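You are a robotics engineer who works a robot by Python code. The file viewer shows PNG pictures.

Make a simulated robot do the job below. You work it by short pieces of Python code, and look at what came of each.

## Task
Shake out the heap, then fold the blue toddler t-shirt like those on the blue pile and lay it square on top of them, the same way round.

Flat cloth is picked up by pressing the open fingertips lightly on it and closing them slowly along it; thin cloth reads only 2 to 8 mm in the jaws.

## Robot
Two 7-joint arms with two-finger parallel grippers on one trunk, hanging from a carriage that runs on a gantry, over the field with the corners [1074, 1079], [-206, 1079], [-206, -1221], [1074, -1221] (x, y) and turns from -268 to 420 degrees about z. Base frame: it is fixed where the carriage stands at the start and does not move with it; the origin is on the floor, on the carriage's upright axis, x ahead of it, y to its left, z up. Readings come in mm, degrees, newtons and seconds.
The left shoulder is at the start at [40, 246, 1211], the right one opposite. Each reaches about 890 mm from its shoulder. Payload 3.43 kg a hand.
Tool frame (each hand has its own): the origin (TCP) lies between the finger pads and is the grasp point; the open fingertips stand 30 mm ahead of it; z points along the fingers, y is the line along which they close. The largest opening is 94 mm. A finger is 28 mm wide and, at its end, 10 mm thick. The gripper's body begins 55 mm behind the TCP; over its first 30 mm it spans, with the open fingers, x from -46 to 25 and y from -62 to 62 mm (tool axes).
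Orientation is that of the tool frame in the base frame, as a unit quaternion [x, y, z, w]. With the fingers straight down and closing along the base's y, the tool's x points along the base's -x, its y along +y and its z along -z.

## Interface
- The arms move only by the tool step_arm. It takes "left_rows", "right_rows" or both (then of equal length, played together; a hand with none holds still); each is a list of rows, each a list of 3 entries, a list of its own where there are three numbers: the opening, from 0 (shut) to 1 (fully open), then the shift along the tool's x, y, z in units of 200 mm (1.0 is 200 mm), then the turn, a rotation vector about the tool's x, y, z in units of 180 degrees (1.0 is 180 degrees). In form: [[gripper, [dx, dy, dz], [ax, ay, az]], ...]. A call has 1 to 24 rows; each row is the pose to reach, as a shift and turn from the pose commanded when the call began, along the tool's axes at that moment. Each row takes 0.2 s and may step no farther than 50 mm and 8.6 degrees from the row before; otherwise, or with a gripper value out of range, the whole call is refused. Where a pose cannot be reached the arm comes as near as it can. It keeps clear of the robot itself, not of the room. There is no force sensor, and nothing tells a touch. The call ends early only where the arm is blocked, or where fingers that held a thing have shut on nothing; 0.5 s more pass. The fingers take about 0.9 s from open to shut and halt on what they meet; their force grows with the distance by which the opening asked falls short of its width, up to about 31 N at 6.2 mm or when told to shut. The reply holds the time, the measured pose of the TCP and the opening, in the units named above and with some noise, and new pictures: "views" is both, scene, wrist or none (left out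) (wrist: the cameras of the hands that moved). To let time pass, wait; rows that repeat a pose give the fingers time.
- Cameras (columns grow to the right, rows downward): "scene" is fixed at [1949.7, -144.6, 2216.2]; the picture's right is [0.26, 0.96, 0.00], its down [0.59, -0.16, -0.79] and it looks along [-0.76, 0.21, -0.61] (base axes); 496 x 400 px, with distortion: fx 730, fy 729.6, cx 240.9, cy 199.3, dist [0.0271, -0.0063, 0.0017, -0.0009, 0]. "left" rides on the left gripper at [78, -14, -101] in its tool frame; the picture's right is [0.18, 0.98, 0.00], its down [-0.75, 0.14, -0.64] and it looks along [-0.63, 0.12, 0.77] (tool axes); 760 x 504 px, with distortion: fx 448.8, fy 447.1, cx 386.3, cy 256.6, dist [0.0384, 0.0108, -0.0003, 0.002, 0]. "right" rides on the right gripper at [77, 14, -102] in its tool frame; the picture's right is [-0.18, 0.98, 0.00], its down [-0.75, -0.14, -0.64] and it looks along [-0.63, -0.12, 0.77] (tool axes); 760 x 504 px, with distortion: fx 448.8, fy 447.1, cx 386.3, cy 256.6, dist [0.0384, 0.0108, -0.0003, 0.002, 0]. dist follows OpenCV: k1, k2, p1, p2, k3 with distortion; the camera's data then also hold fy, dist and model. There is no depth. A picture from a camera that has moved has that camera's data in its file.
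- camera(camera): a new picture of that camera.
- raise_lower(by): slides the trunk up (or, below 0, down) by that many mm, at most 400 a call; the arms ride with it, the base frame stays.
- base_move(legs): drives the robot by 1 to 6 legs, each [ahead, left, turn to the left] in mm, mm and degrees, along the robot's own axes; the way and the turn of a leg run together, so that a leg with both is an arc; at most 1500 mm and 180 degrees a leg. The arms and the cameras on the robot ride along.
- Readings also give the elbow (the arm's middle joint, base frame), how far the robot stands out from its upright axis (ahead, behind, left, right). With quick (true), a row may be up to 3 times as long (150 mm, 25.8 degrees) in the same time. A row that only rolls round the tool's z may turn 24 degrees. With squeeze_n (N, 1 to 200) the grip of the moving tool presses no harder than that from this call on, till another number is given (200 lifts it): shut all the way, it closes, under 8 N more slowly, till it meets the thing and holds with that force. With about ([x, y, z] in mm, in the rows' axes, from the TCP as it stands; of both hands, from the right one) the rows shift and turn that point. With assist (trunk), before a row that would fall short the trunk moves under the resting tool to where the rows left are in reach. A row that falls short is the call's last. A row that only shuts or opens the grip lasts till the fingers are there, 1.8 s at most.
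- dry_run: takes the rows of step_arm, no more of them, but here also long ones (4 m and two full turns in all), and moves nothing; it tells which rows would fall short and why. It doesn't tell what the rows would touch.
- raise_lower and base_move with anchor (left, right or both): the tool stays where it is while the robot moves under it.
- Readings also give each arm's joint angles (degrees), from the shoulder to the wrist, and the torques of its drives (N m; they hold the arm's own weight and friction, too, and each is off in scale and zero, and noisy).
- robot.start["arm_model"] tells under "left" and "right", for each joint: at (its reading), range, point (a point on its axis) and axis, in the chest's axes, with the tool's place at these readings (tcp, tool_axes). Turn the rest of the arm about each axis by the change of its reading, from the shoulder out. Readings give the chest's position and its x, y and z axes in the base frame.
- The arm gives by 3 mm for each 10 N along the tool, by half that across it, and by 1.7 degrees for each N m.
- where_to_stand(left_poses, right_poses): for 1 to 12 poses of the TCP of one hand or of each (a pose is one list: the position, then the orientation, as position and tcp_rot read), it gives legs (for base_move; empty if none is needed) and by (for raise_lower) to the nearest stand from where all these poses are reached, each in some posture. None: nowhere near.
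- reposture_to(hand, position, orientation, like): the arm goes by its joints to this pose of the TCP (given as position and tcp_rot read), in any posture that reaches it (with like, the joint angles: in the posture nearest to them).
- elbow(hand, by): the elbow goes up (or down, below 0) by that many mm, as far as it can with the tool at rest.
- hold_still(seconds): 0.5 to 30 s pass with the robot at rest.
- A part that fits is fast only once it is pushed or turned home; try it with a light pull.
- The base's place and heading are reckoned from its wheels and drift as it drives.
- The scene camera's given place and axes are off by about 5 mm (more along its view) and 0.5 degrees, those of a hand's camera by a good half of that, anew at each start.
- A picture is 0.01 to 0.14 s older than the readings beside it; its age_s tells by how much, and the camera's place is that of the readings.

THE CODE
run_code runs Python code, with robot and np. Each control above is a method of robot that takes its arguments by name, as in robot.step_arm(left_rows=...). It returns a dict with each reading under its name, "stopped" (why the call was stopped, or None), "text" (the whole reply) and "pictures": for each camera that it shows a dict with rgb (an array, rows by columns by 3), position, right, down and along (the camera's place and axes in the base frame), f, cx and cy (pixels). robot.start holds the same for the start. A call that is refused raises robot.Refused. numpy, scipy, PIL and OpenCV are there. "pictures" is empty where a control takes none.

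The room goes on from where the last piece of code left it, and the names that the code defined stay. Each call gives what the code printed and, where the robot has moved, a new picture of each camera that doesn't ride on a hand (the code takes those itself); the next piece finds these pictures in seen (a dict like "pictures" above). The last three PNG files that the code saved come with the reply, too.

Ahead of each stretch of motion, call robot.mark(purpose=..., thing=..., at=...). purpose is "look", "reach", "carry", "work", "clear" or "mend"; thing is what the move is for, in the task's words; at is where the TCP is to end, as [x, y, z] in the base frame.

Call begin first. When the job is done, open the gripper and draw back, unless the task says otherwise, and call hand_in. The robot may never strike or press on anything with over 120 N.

Request:
begin()

```text
The code runs in /workdir/runs/start0.
t: 0.0
left_position: [348.1, 406.0, 1099.4]
left_tcp_rot: [0.0, 1.0, 0.0, 0.001]
left_gripper_width: 94.1
left_joint angles: [-1.5, 126.8, 9.0, 126.6, -70.7, 32.6, 135.8]
left_joint torques: [9.5, 12.73, 7.03, -5.09, -0.11, 0.15, 0.15]
left_elbow: [76.0, 515.0, 1417.0]
right_position: [455.6, 81.1, 1165.5]
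right_tcp_rot: [0.0, 1.0, 0.0, 0.0]
right_gripper_width: 94.1
right_joint angles: [151.2, -12.9, -135.2, 86.5, -25.2, 61.9, -157.5]
right_joint torques: [15.35, 9.73, 2.69, -8.82, 0.37, 0.04, -0.17]
right_elbow: [216.0, -149.0, 1485.0]
trunk travel left (down, up): [-604.0, 177.0]
robot x, y, heading: [-0.9, 1.0, -0.1]
stands out: [510.0, 90.0, 600.0, 320.0]
chest position: [-0.0, -0.0, 1210.8]
chest axes: [[1.0, 0.0, 0.0], [0.0, 1.0, 0.0], [0.0, 0.0, 1.0]]
at 0 s; pictures: scene
```

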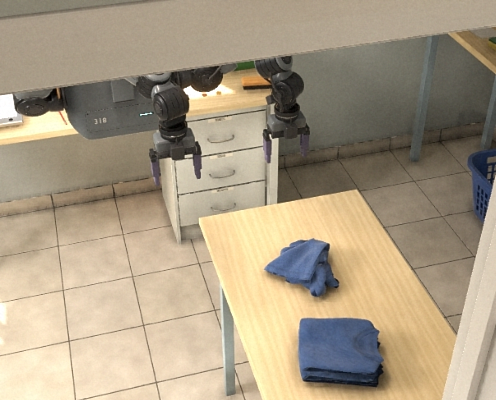

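```python
import numpy as np, cv2
from PIL import Image
print(robot.start.keys())
print(robot.start['arm_model'])
P={}
for c in ['scene','left','right']:
    r=robot.camera(camera=c)
    p=r['pictures'][c]; P[c]=p
    print(c,{k:v for k,v in p.items() if k!='rgb'})
    im=Image.fromarray(p['rgb'])
    if c=='scene': im=im.resize((1488,1200),Image.LANCZOS)
    im.save(f'{c}.png')
print(r['text'])
```

```text
dict_keys(['stopped', 'text', 't', 'left_position', 'left_tcp_rot', 'left_gripper_width', 'left_joint angles', 'left_joint torques', 'left_elbow', 'right_position', 'right_tcp_rot', 'right_gripper_width', 'right_joint angles', 'right_joint torques', 'right_elbow', 'trunk travel left (down, up)', 'robot x, y, heading', 'stands out', 'chest position', 'chest axes', 'pictures', 'arm_model'])
{'left': {'at': [-1.46, 126.79, 8.95, 126.59, -70.71, 32.64, 135.8], 'range': [[-66.0, 170.0], [-23.0, 147.0], [-147.0, 147.0], [2.0, 144.0], [-84.0, 84.0], [-115.0, 115.0], [-172.0, 172.0]], 'point': [[40.0, 173.2, 0.0], [40.0, 246.2, 0.0], [41.6, 327.6, 60.9], [76.2, 514.6, 206.0], [317.6, 376.6, 144.4], [347.8, 406.0, 78.6], [347.9, 406.0, 23.6]], 'axis': [[0.0, -1.0, 0.0], [0.9997, 0.0, -0.0255], [-0.0153, -0.8008, -0.5987], [0.1354, 0.5916, -0.7948], [-0.6029, -0.5874, -0.5399], [-0.6974, 0.7167, -0.0009], [-0.0012, 0.0002, 1.0]], 'slides': [False, False, False, False, False, False, False], 'tcp': [348.1, 406.0, -111.4], 'tool_axes': [[-1.0, -0.0004, -0.0012], [-0.0004, 1.0, -0.0002], [0.0012, -0.0002, -1.0]]}, 'right': {'at': [151.25, -12.93, -135.17, 86.48, -25.22, 61.94, -157.46], 'range': [[-66.0, 170.0], [-23.0, 147.0], [-147.0, 147.0], [2.0, 144.0], [-84.0, 84.0], [-115.0, 115.0], [-172.0, 172.0]], 'point': [[40.0, -173.2, 0.0], [40.0, -246.2, 0.0], [87.7, -223.4, 86.9],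 [215.9, -148.9, 274.5], [391.9, 54.8, 181.6], [455.6, 81.2, 144.8], [455.6, 81.2, 89.8]], 'axis': [[0.0, -1.0, 0.0], [0.8767, 0.0, -0.481], [0.4688, 0.2237, 0.8545], [-0.6944, 0.6912, 0.2], [0.4344, 0.1811, 0.8823], [-0.3837, 0.9235, -0.0006], [0.0001, -0.0006, -1.0]], 'slides': [False, False, False, False, False, False, False], 'tcp': [455.6, 81.1, -45.2], 'tool_axes': [[-1.0, -0.0004, -0.0001], [-0.0004, 1.0, -0.0006], [0.0001, -0.0006, -1.0]]}}
scene {'position': array([1949.7, -144.6, 2216.2]), 'right': array([0.2629, 0.9648, 0.    ]), 'down': array([ 0.5917, -0.1612, -0.7899]), 'along': array([-0.7621,  0.2077, -0.6133]), 'f': 730.0, 'cx': 240.9, 'cy': 199.3, 'fy': 729.6, 'dist': array([ 0.0271, -0.0063,  0.0017, -0.0009,  0.    ]), 'model': 'radial', 'age_s': 0.099}
left {'position': array([ 270.3,  390.7, 1200.3]), 'right': array([-1.858e-01,  9.825e-01,  1.000e-04]), 'down': array([0.7522, 0.1422, 0.6435]), 'along': array([ 0.6323,  0.1197, -0.7655]), 'f': 448.8, 'cx': 386.3, 'cy': 256.6, 'fy': 447.1, 'dist': array([ 0.0384,  0.0108, -0.0003,  0.002 ,  0.    ]), 'model': 'radial', 'age_s': 0.073}
right {'position': array([ 377.6,   96.1, 1266.9]), 'right': array([1.823e-01, 9.833e-01, 3.000e-04]), 'down': array([ 0.7532, -0.1398,  0.6427]), 'along': array([ 0.632 , -0.1169, -0.7661]), 'f': 448.8, 'cx': 386.3, 'cy': 256.6, 'fy': 447.1, 'dist': array([ 0.0384,  0.0108, -0.0003,  0.002 ,  0.    ]), 'model': 'radial', 'age_s': 0.082}
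taken
at 0 s; pictures: scene.png, left.png, right.png
```

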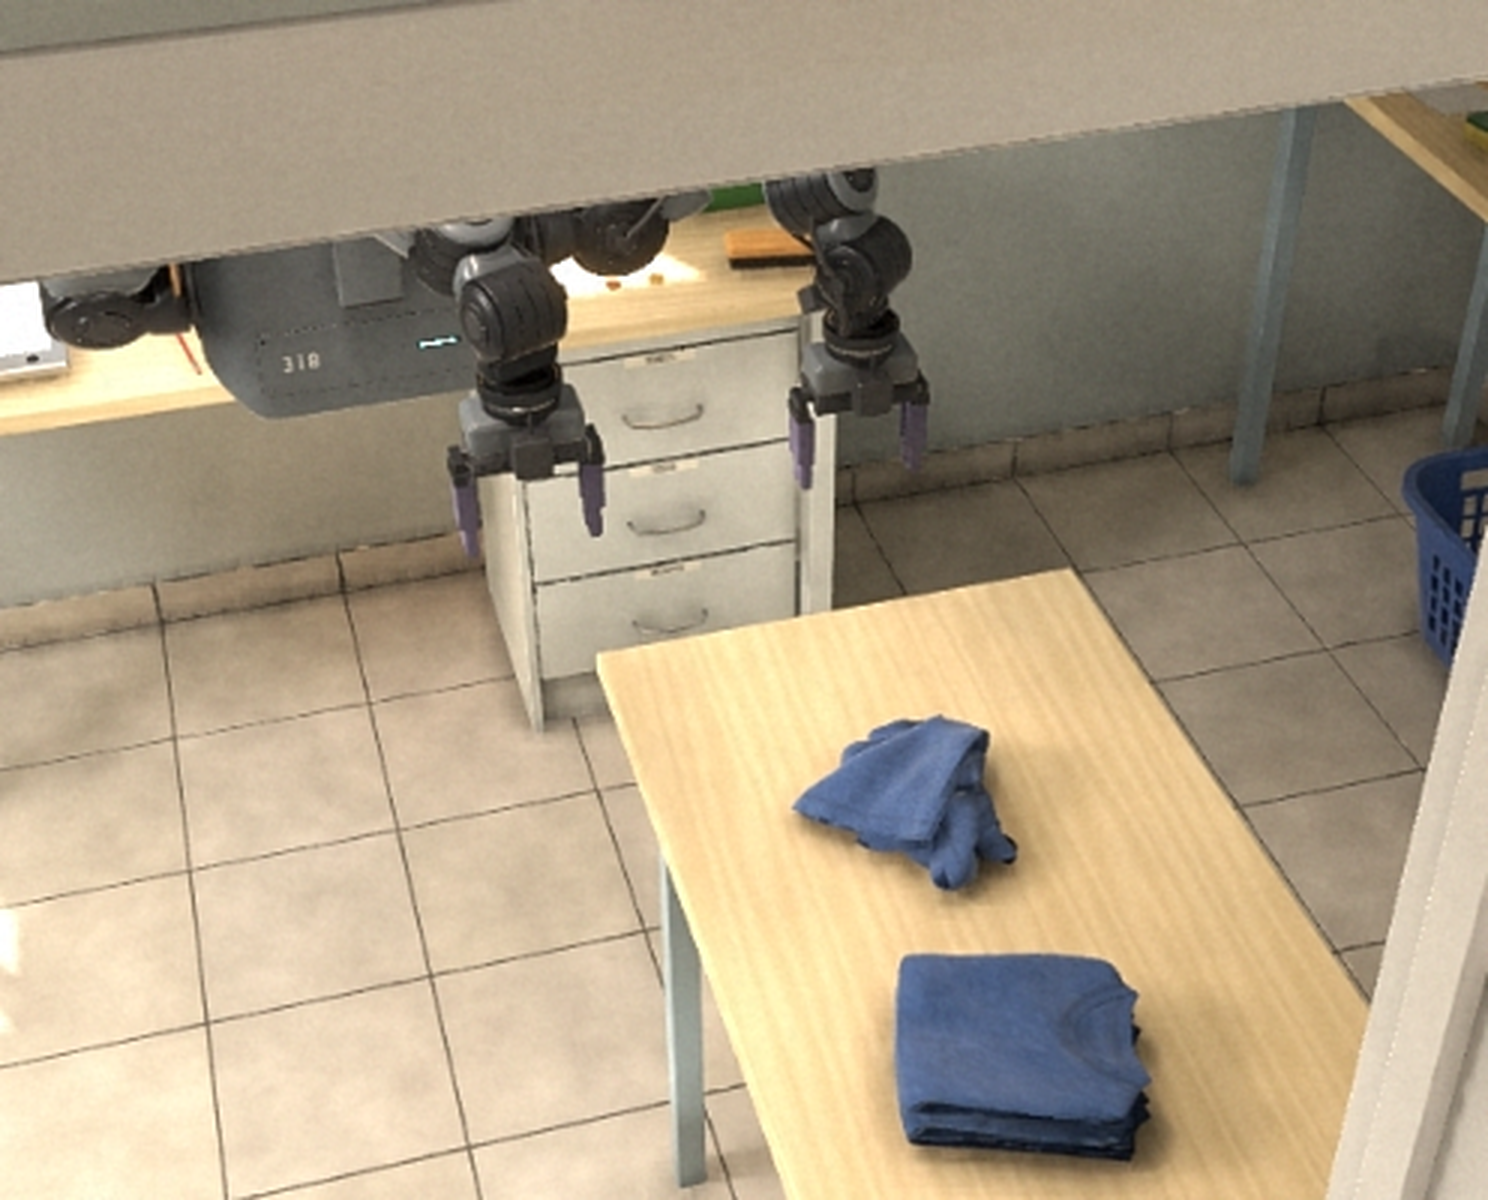

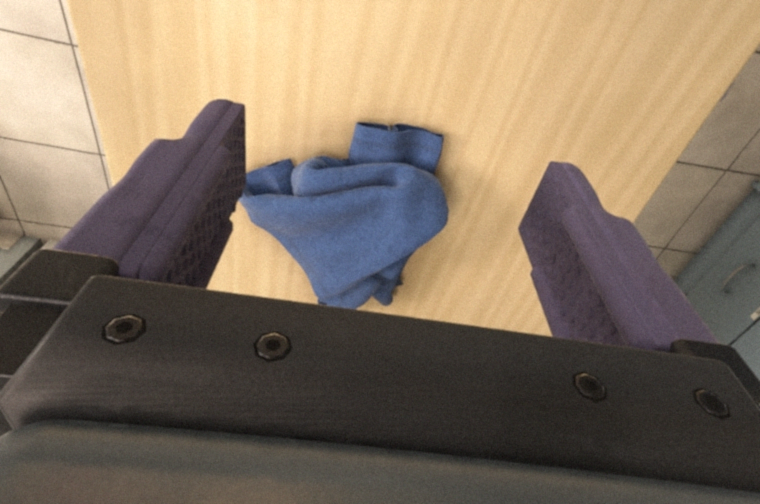

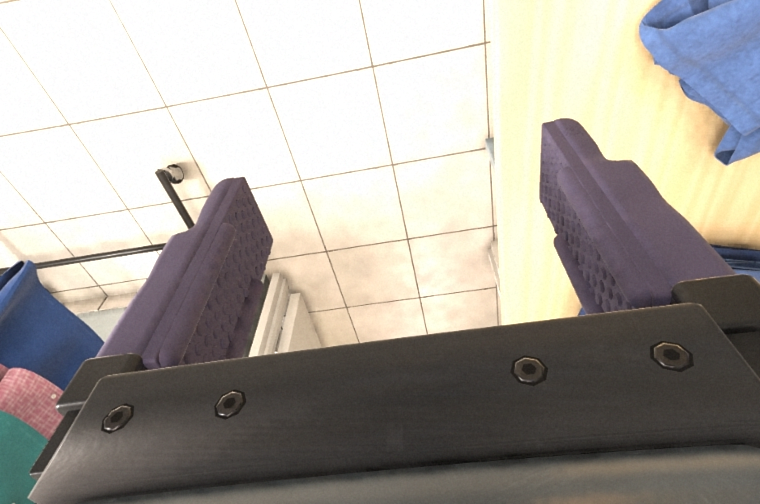

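```python
from scipy.spatial.transform import Rotation as Rot, Slerp
def K(p): return np.array([[p['f'],0,p['cx']],[0,p.get('fy',p['f']),p['cy']],[0,0,1.]])
def RM(p): return np.array([p['right'],p['down'],p['along']])
def ray(p,uv):
    n=cv2.undistortPoints(np.array(uv,float).reshape(-1,1,2),K(p),np.array(p['dist'],float)).reshape(-1,2)
    d=np.c_[n,np.ones(len(n))]@RM(p)
    return d/np.linalg.norm(d,axis=1,keepdims=True)
def onz(p,uv,z):
    d=ray(p,uv); o=np.array(p['position'])
    return o+d*((z-o[2])/d[:,2:3])
def proj(p,X):
    X=np.array(X,float).reshape(-1,3)
    c=(X-p['position'])@RM(p).T
    x=c[:,0]/c[:,2]; y=c[:,1]/c[:,2]
    k1,k2,p1,p2,k3=p['dist']; r2=x*x+y*y
    rad=1+k1*r2+k2*r2**2+k3*r2**3
    xd=x*rad+2*p1*x*y+p2*(r2+2*x*x); yd=y*rad+p1*(r2+2*y*y)+2*p2*x*y
    uv=np.c_[p['f']*xd+p['cx'],p.get('fy',p['f'])*yd+p['cy']]
    uv[c[:,2]<=1]=-1e4
    return uv
def tri(obs):
    A=np.zeros((3,3));b=np.zeros(3)
    L=[]
    for p,uv in obs:
        d=ray(p,uv)[0]; M=np.eye(3)-np.outer(d,d); A+=M;b+=M@p['position'];L.append((M,p['position']))
    X=np.linalg.solve(A,b)
    return X,[np.linalg.norm(M@(X-o)) for M,o in L]
def top(p,z,xr=(150,1200),yr=(50,900),s=1.0,grid=50):
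    # picture: right = +y, down = +x
    xs=np.arange(xr[0],xr[1],1/s); ys=np.arange(yr[0],yr[1],1/s)
    Y,X=np.meshgrid(ys,xs)
    uv=proj(p,np.c_[X.ravel(),Y.ravel(),np.full(X.size,z)]).astype(np.float32)
    im=cv2.remap(p['rgb'],uv[:,0].reshape(X.shape),uv[:,1].reshape(X.shape),cv2.INTER_CUBIC)
    if grid:
        for x in range(int(np.ceil(xr[0]/grid)*grid),int(xr[1]),grid):
            for y in range(int(np.ceil(yr[0]/grid)*grid),int(yr[1]),grid):
                cv2.drawMarker(im,(int((y-yr[0])*s),int((x-xr[0])*s)),(255,0,0),cv2.MARKER_CROSS,5,1)
            cv2.putText(im,str(x),(0,int((x-xr[0])*s)+4),0,0.4,(255,0,0),1)
        for y in range(int(np.ceil(yr[0]/grid)*grid),int(yr[1]),grid):
            cv2.putText(im,str(y),(int((y-yr[0])*s)-12,12),0,0.4,(255,0,0),1)
    return im
def save(im,n): Image.fromarray(im).save(n)
S=P['scene'];L=P['left'];R=P['right']
print(tri([(S,(795/3-.33,808/3-.33)),(R,(640,30))]))
print(tri([(S,(940/3,714/3)),(L,(442,135))]))
for z in [650,700,720,750,780,800]:
    print(z)
    print(onz(S,[(199,218),(357,189.7),(259,399),(455,333)],z).round())
    print(onz(L,[(66,0),(110,186),(759,41),(634,222)],z).round())
    print(onz(R,[(497,0),(499,320)],z).round())
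```

```text
(array([529.46504421, 307.6915277 , 811.07903738]), [np.float64(3.970322585761791), np.float64(3.9703225857617492)])
(array([439.79046123, 480.82661863, 811.50951506]), [np.float64(6.310599532830735), np.float64(6.310599532830673)])
650
[[ 66. 222. 650.]
 [ 58. 799. 650.]
 [827. 210. 650.]
 [756. 808. 650.]]
[[439.  78. 650.]
 [670.  73. 650.]
 [341. 823. 650.]
 [591. 825. 650.]]
[[ 515.  205.  650.]
 [1094.  196.  650.]]
700
[[126. 210. 700.]
 [119. 769. 700.]
 [863. 199. 700.]
 [794. 777. 700.]]
[[423. 106. 700.]
 [633. 102. 700.]
 [335. 783. 700.]
 [561. 785. 700.]]
[[ 504.  196.  700.]
 [1036.  188.  700.]]
720
[[150. 205. 720.]
 [143. 757. 720.]
 [877. 194. 720.]
 [809. 765. 720.]]
[[417. 117. 720.]
 [619. 114. 720.]
 [332. 768. 720.]
 [550. 770. 720.]]
[[ 499.  193.  720.]
 [1013.  184.  720.]]
750
[[186. 198. 750.]
 [179. 739. 750.]
 [899. 187. 750.]
 [832. 747. 750.]]
[[408. 135. 750.]
 [597. 131. 750.]
 [329. 744. 750.]
 [532. 746. 750.]]
[[493. 188. 750.]
 [978. 180. 750.]]
780
[[222. 191. 780.]
 [215. 721. 780.]
 [920. 181. 780.]
 [855. 728. 780.]]
[[399. 152. 780.]
 [575. 148. 780.]
 [325. 721. 780.]
 [515. 722. 780.]]
[[486. 182. 780.]
 [943. 175. 780.]]
800
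[[246. 187. 800.]
 [239. 709. 800.]
 [934. 176. 800.]
 [870. 716. 800.]]
[[393. 163. 800.]
 [561. 160. 800.]
 [322. 705. 800.]
 [503. 707. 800.]]
[[482. 179. 800.]
 [920. 172. 800.]]
at 0 s; pictures: none, as the robot has not moved
```

```python
z=815
ims=[top(P[c],z,(200,1100),(120,760),1.0) for c in ['scene','left','right']]
save(np.hstack(ims),'a.png')
save(cv2.resize(S['rgb'][225:400,250:400],None,fx=7,fy=7,interpolation=cv2.INTER_CUBIC),'b.png')
save(cv2.resize(L['rgb'][100:330,220:470],None,fx=4,fy=4,interpolation=cv2.INTER_CUBIC),'c.png')
```

```text
at 0 s; pictures: a.png, b.png, c.png
```

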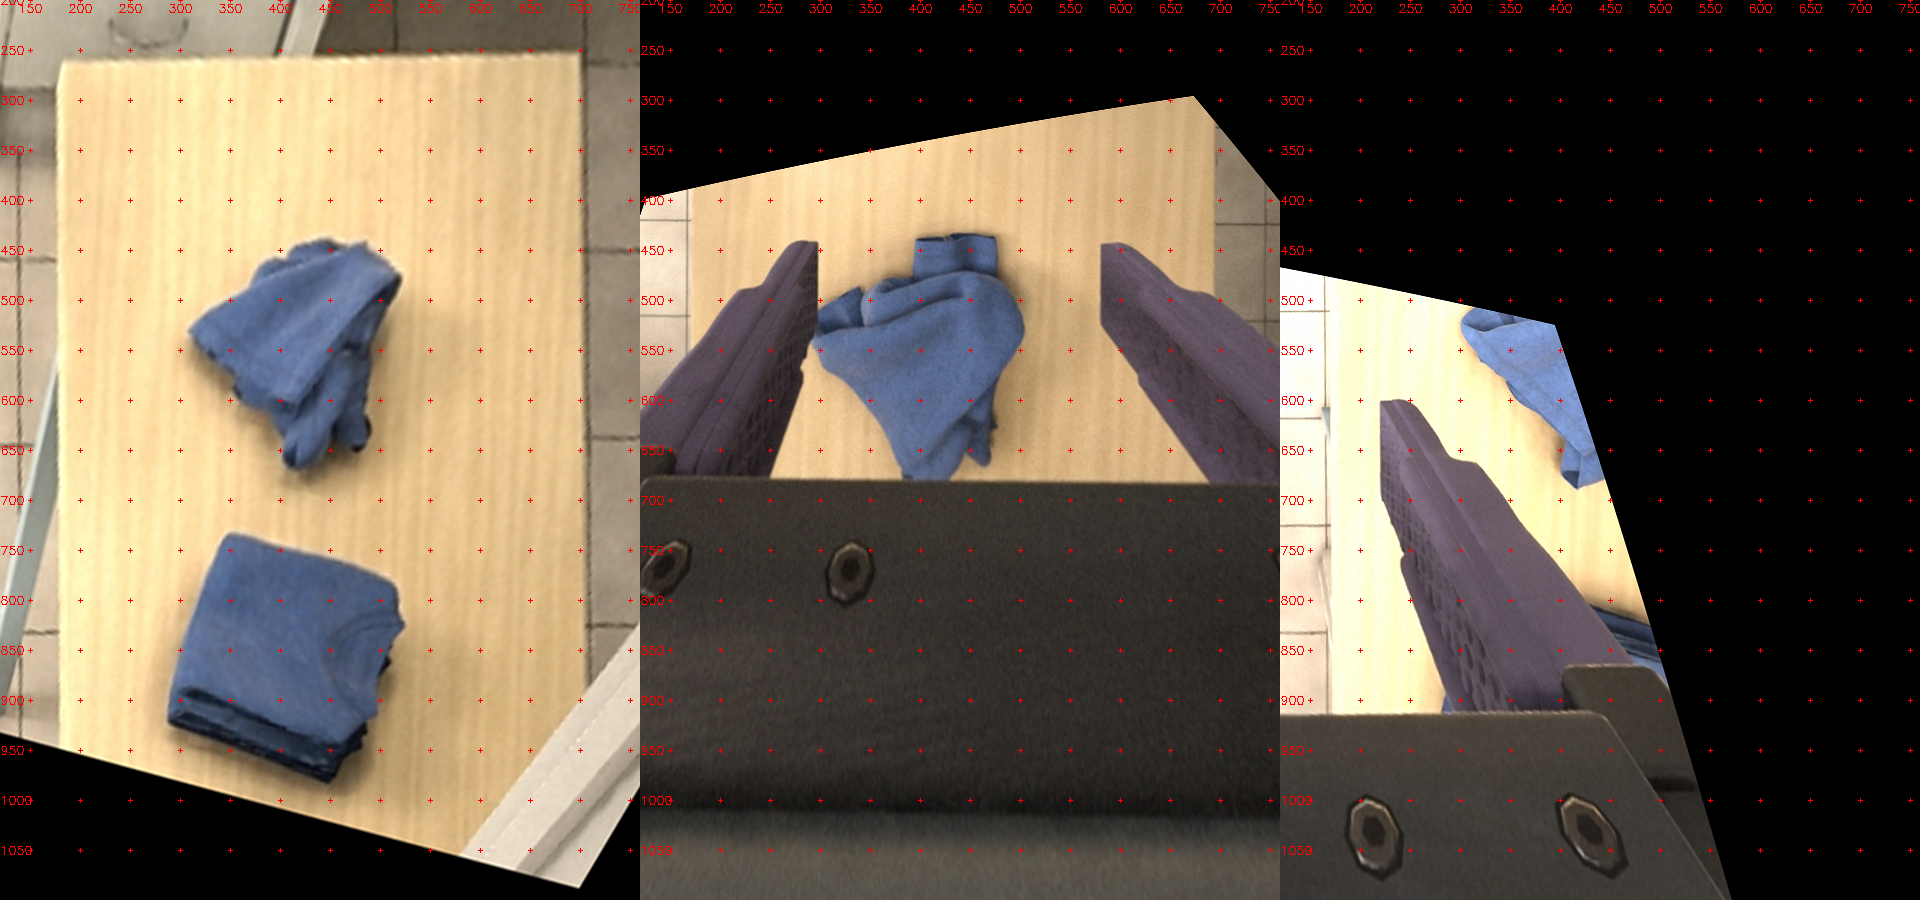

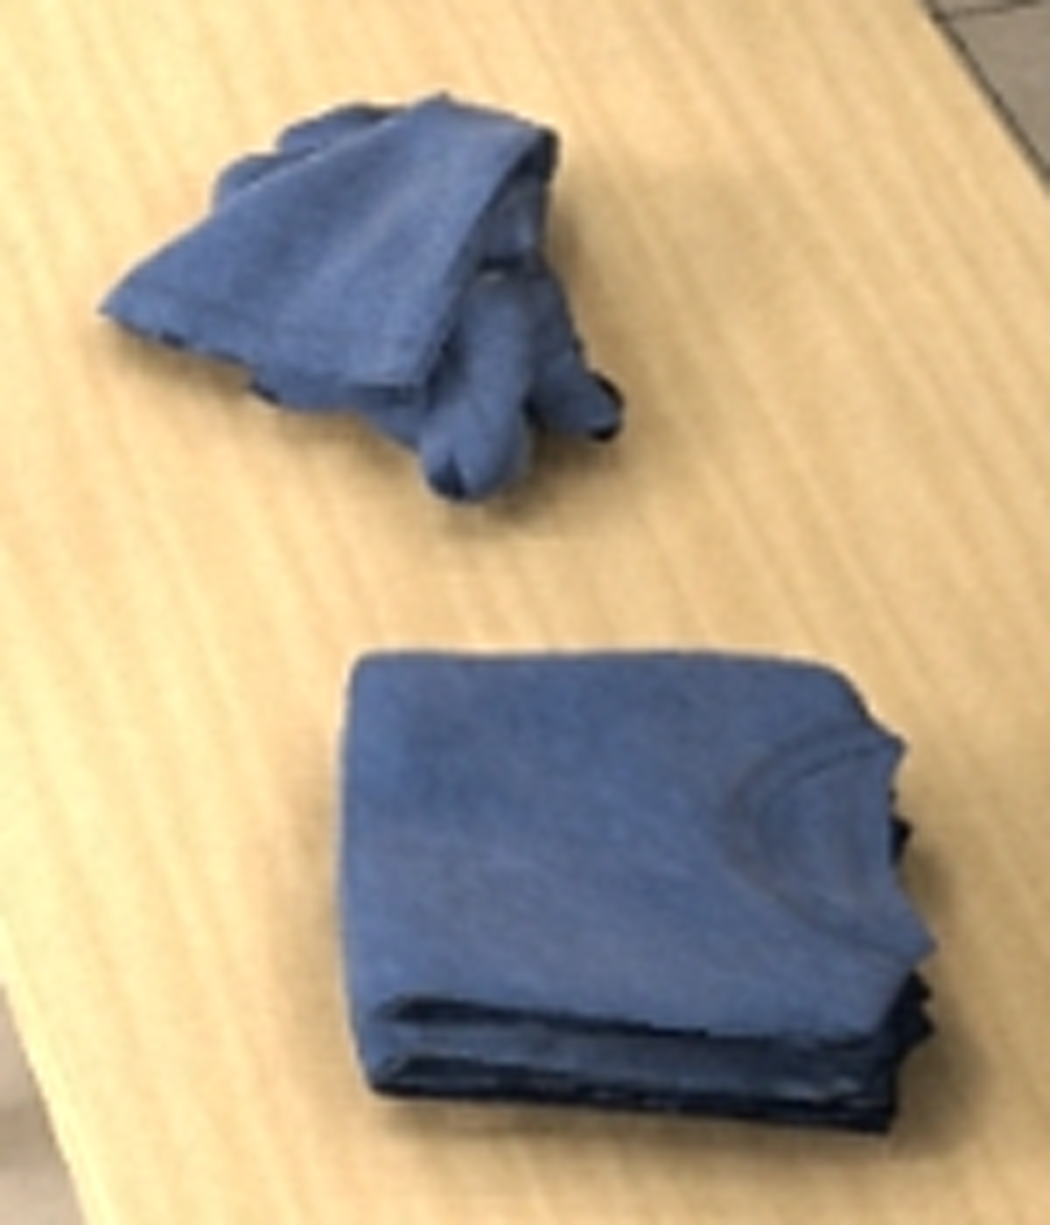

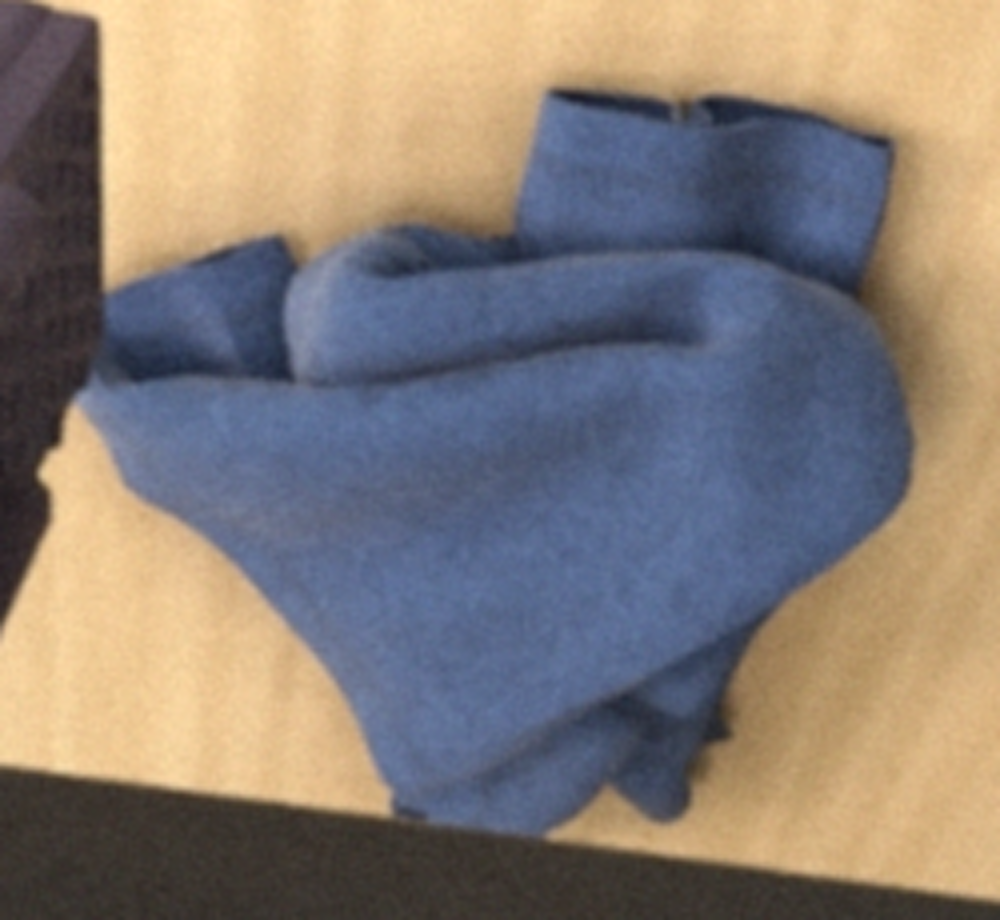

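```python
def shot(c,n=6):
    ims=[]
    for i in range(n):
        p=robot.camera(camera=c)['pictures'][c]; ims.append(p['rgb'].astype(np.float32))
    p=dict(p); p['rgb']=np.clip(np.mean(ims,0)+.5,0,255).astype(np.uint8); return p
def enh(im,lo=None,hi=None,sh=1.0):
    f=im.astype(np.float32)
    m=(f[...,2]>f[...,0]+15)
    if m.sum()<50: return im
    g=f.mean(2)
    lo=np.percentile(g[m],1)*0.7 if lo is None else lo; hi=np.percentile(g[m],99.5)*1.25 if hi is None else hi
    f=(f-lo)/(hi-lo)*255
    return np.clip(f,0,255).astype(np.uint8)
def zoom(p,u0,v0,u1,v1,k,e=True):
    im=cv2.resize(p['rgb'][v0:v1,u0:u1],None,fx=k,fy=k,interpolation=cv2.INTER_CUBIC)
    return enh(im) if e else im
S=shot('scene',16);L=shot('left',12);R=shot('right',8)
save(zoom(S,255,228,350,305,12),'a.png')
save(zoom(L,220,100,470,330,5),'b.png')
save(np.hstack([zoom(R,620,0,760,180,5),cv2.resize(zoom(S,290,310,395,400,10),(1050,900))]),'c.png')
```

```text
at 0 s; pictures: a.png, b.png, c.png
```

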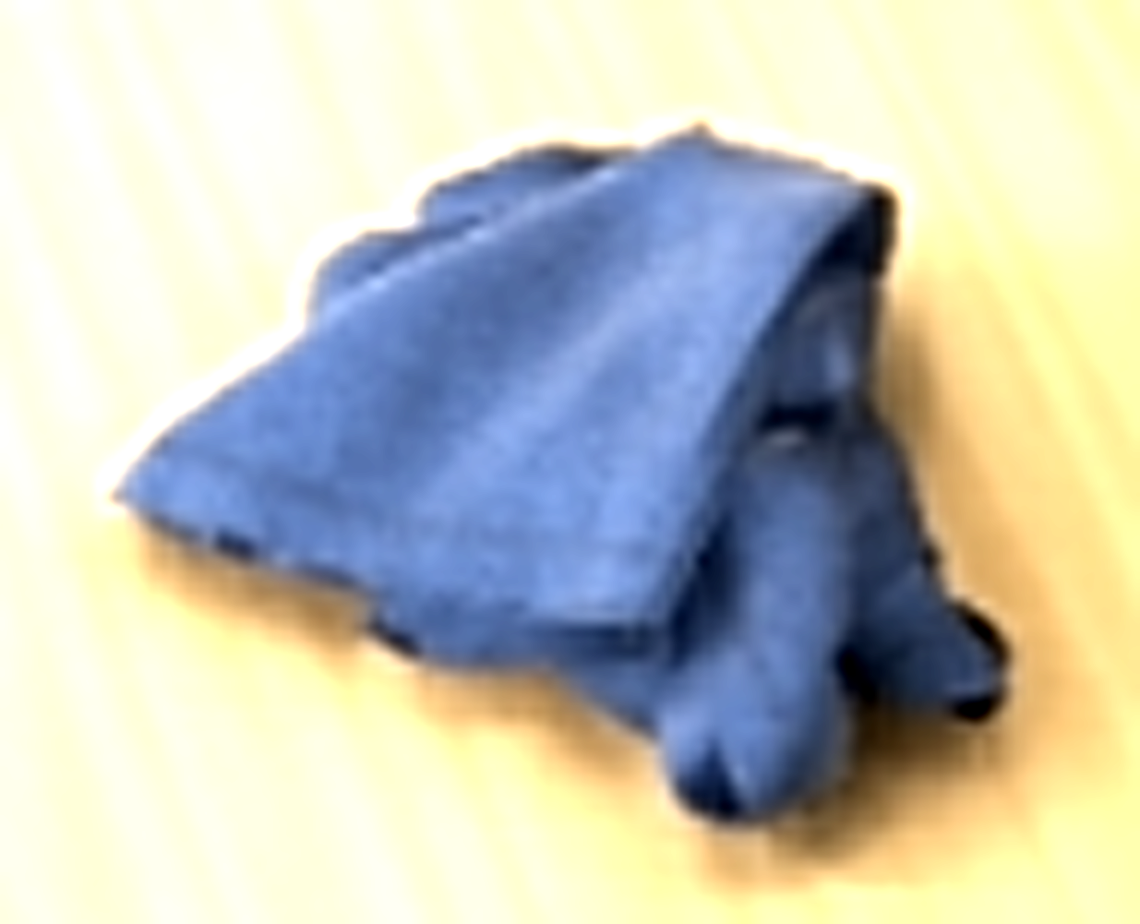

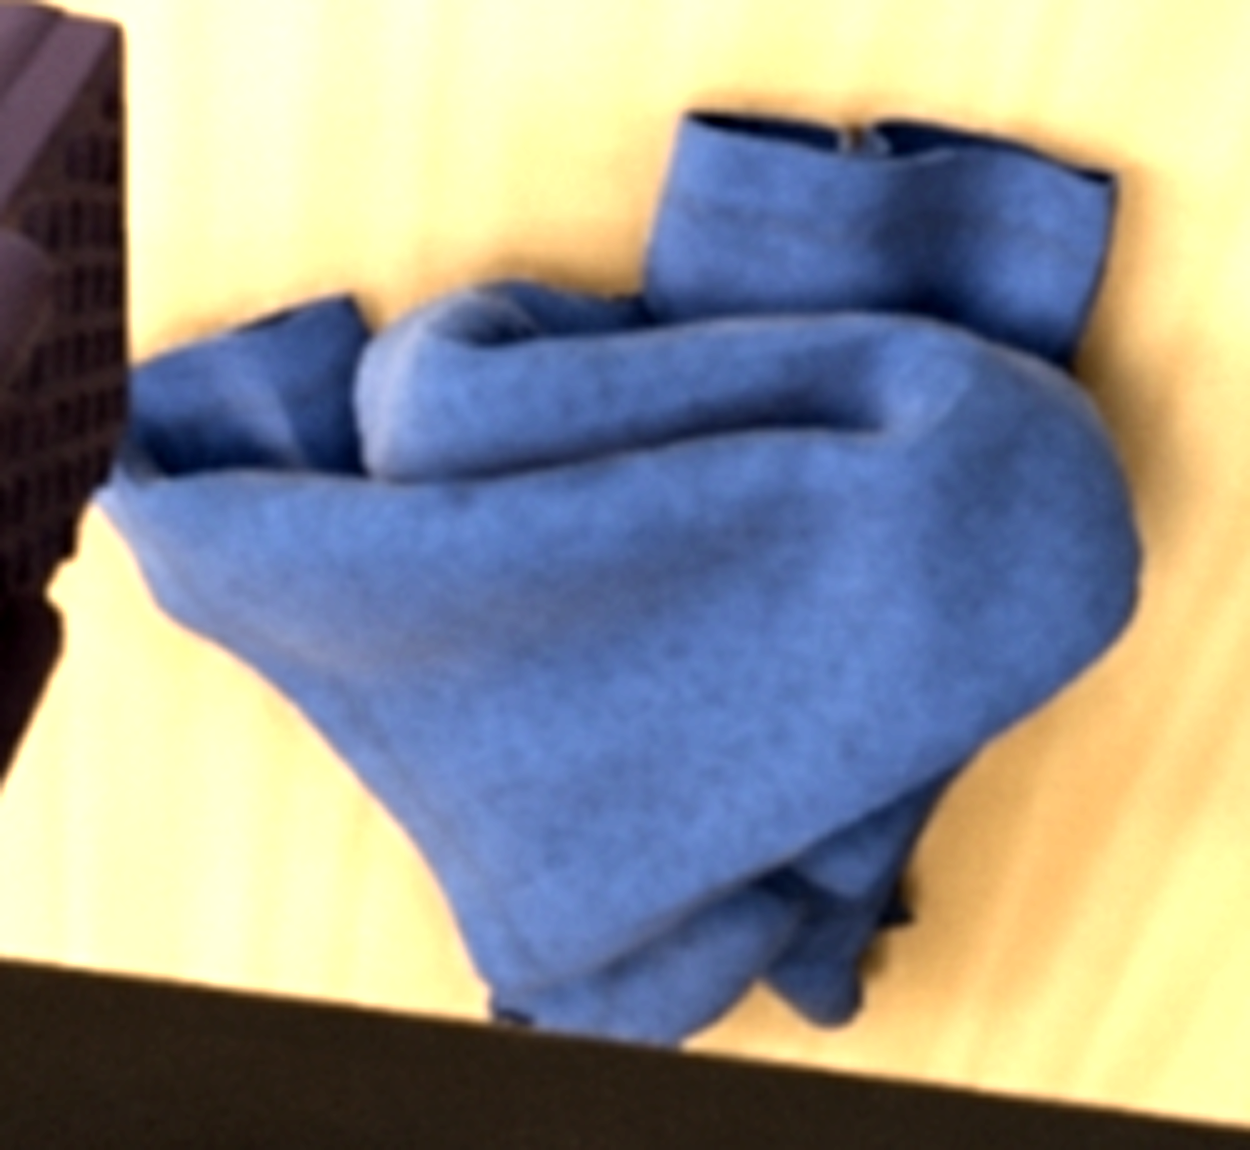

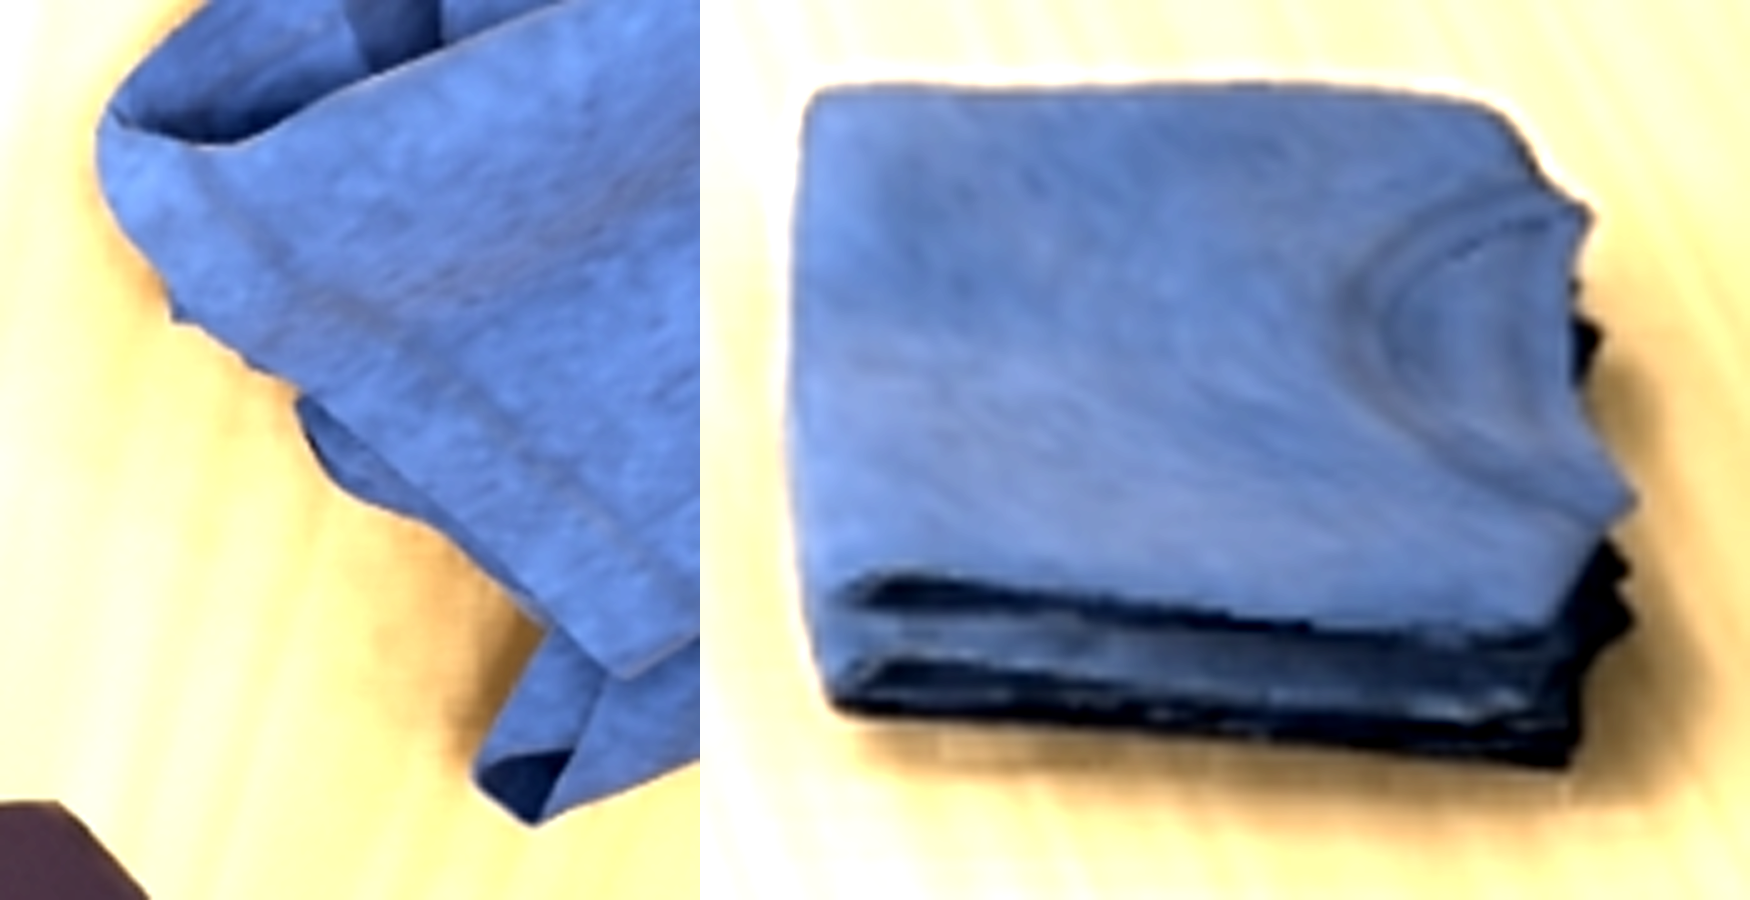

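```python
import time
def zz(u,v,u0,v0,k): return ((u+.5)/k-.5+u0,(v+.5)/k-.5+v0)
zS=lambda u,v: zz(u,v,255,228,12); zL=lambda u,v: zz(u,v,220,100,5); zR=lambda u,v: zz(u,v,620,0,5)
np.set_printoptions(precision=1,suppress=True,linewidth=150)
print('A',tri([(S,zS(660,625)),(L,zL(500,985)),(R,zR(620,680))]))
print('A',tri([(L,zL(500,985)),(R,zR(620,680))]))
print('bend',tri([(S,zS(118,495)),(L,zL(98,495)),(R,zR(100,140))]))
print('bend',tri([(L,zL(98,495)),(R,zR(100,140))]))
print('roll',tri([(S,zS(735,820)),(R,zR(535,825))]))
print('sleeve',onz(L,[zL(685,113),zL(1115,175),zL(352,297)],818))
zP=lambda u,v: zz(u-700,v,290,310,10)
for z in (855,865,875):
    q=onz(S,[zP(812,90),zP(1500,105),zP(1592,212),zP(1637,500),zP(1550,630),zP(835,590),zP(1380,330)],z);print(z,q[:,:2].tolist())
print(onz(S,[zP(835,712),zP(1570,768)],815))
# trunk bottom
for x in (0,60,100): 
    d=ray(S,[(90,139)])[0]; print(S['position']+d*(x-S['position'][0])/d[0])
# things on the floor to the right
print(onz(R,[(172,175),(20,265),(275,275)],0),onz(R,[(20,265),(275,275)],600))
```

```text
A (array([634.8, 394.8, 849.3]), [np.float64(8.784564520807741), np.float64(11.206060533785577), np.float64(3.0398951192229937)])
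A (array([622.5, 385.6, 862.4]), [np.float64(3.8715744622985704), np.float64(3.8715744622985167)])
bend (array([531.4, 300.4, 820.7]), [np.float64(8.988660216311185), np.float64(8.473327210820717), np.float64(7.096600594193171)])
bend (array([523.3, 294.7, 833.9]), [np.float64(3.8537054864175957), np.float64(3.8537054864176934)])
roll (array([679.4, 407.1, 828.4]), [np.float64(0.056962340996696906), np.float64(0.0569623409967178)])
sleeve [[437.6 395.5 818. ]
 [434.9 473.5 818. ]
 [484.9 339.4 818. ]]
855 [[768.561582719333, 333.02080626664235], [818.3294273323527, 497.56612484426046], [857.0551403595828, 505.3437277866162], [943.0679529362433, 478.8869793875083], [973.188863796277, 443.565529664089], [918.8310610966489, 287.0167467847972], [878.6280499103996, 440.3717078913978]]
865 [[777.2387676831934, 329.51198459262946], [826.6409948659086, 492.84847773256297], [865.0822110298768, 500.56894283373185], [950.4631340048867, 474.30655785219017], [980.3627628280411, 439.24459571122327], [926.4042974976431, 283.8458920479121], [886.4966360850219, 436.07423721926]]
875 [[785.9159526470537, 326.00316291861645], [834.9525623994648, 488.1308306208655], [873.1092817001709, 495.7941578808476], [957.8583150735303, 469.72613631687204], [987.5366618598052, 434.9236617583574], [933.9775338986374, 280.67503731102704], [894.3652222596445, 431.7767665471222]]
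[[922.7 287.8 815. ]
 [983.1 449.1 815. ]]
[ -0.  -95.2 981.3]
[  60.   -96.8 1019.3]
[ 100.   -97.8 1044.6]
[[  965.4  -704.3     0. ]
 [ 1218.3 -1420.7     0. ]
 [ 1435.6  -531.2     0. ]] [[ 820.1 -702.3  600. ]
 [ 934.6 -234.1  600. ]]
at 0 s; pictures: none, as the robot has not moved
```

```python
ST={'r':robot.start}
CMD={}
def sync(r,hands=('left','right')):
    for h in hands:
        CMD[h]=[np.array(r[h+'_position'],float),Rot.from_quat(r[h+'_tcp_rot']),CMD[h][2] if h in CMD else 1.0]
sync(robot.start)
def show(r):
    print('stopped:',r['stopped'],'t',r['t'],'base',r['robot x, y, heading'],'chest',r['chest position'])
    for h in ('left','right'):
        e=np.array(r[h+'_position'])-CMD[h][0]
        ang=np.degrees((Rot.from_quat(r[h+'_tcp_rot'])*CMD[h][1].inv()).magnitude())
        print(h,r[h+'_position'],'err',e.round(1),round(ang,1),'w',r[h+'_gripper_width'],'q',r[h+'_joint angles'],'el',r[h+'_elbow'])
robot.mark(purpose='reach',thing='blue toddler t-shirt (heap)',at=[556,511,1165])
r=robot.base_move(legs=[[100,430,0]]); ST['r']=r; sync(r); show(r)
R1=shot('right',6); L1=shot('left',4)
save(R1['rgb'],'a.png'); save(L1['rgb'],'b.png')
```

```text
stopped: None t 3.8 base [100.9, 424.3, -0.2] chest [99.6, 427.8, 1210.3]
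left [447.7, 833.8, 1099.4] err [0. 0. 0.] 0.0 w 94.1 q [-1.4, 126.8, 9.0, 126.6, -70.7, 32.7, 135.8] el [175.0, 942.0, 1416.0]
right [555.1, 508.9, 1165.6] err [0. 0. 0.] 0.0 w 94.1 q [147.0, -10.7, -128.5, 84.5, -40.9, 59.9, -167.2] el [334.0, 269.0, 1475.0]
at 4 s; pictures: scene, a.png, b.png
```

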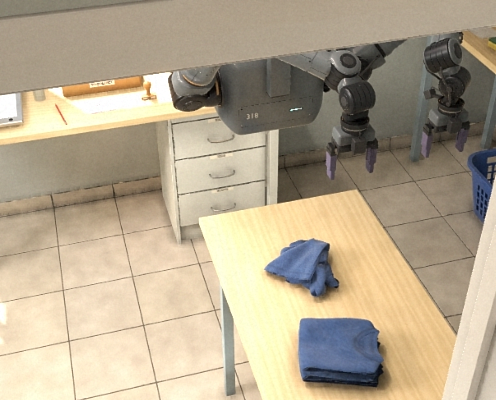

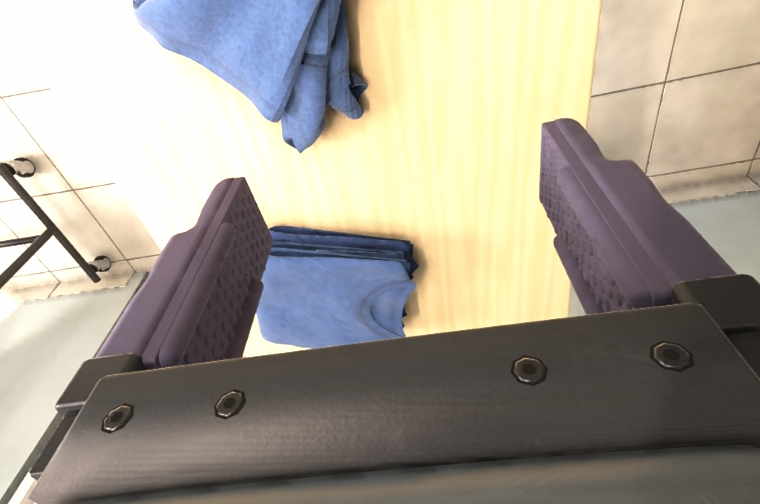

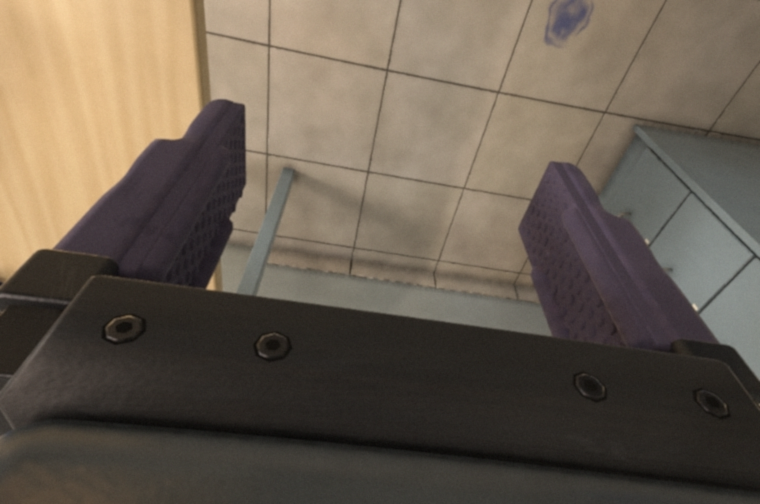

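```python
save(zoom(R1,240,210,440,360,7),'a.png')
save(zoom(R1,125,0,385,165,6),'b.png')
save(top(R1,818,(500,1100),(150,750),1.6),'c.png')
```

```text
at 4 s; pictures: a.png, b.png, c.png
```

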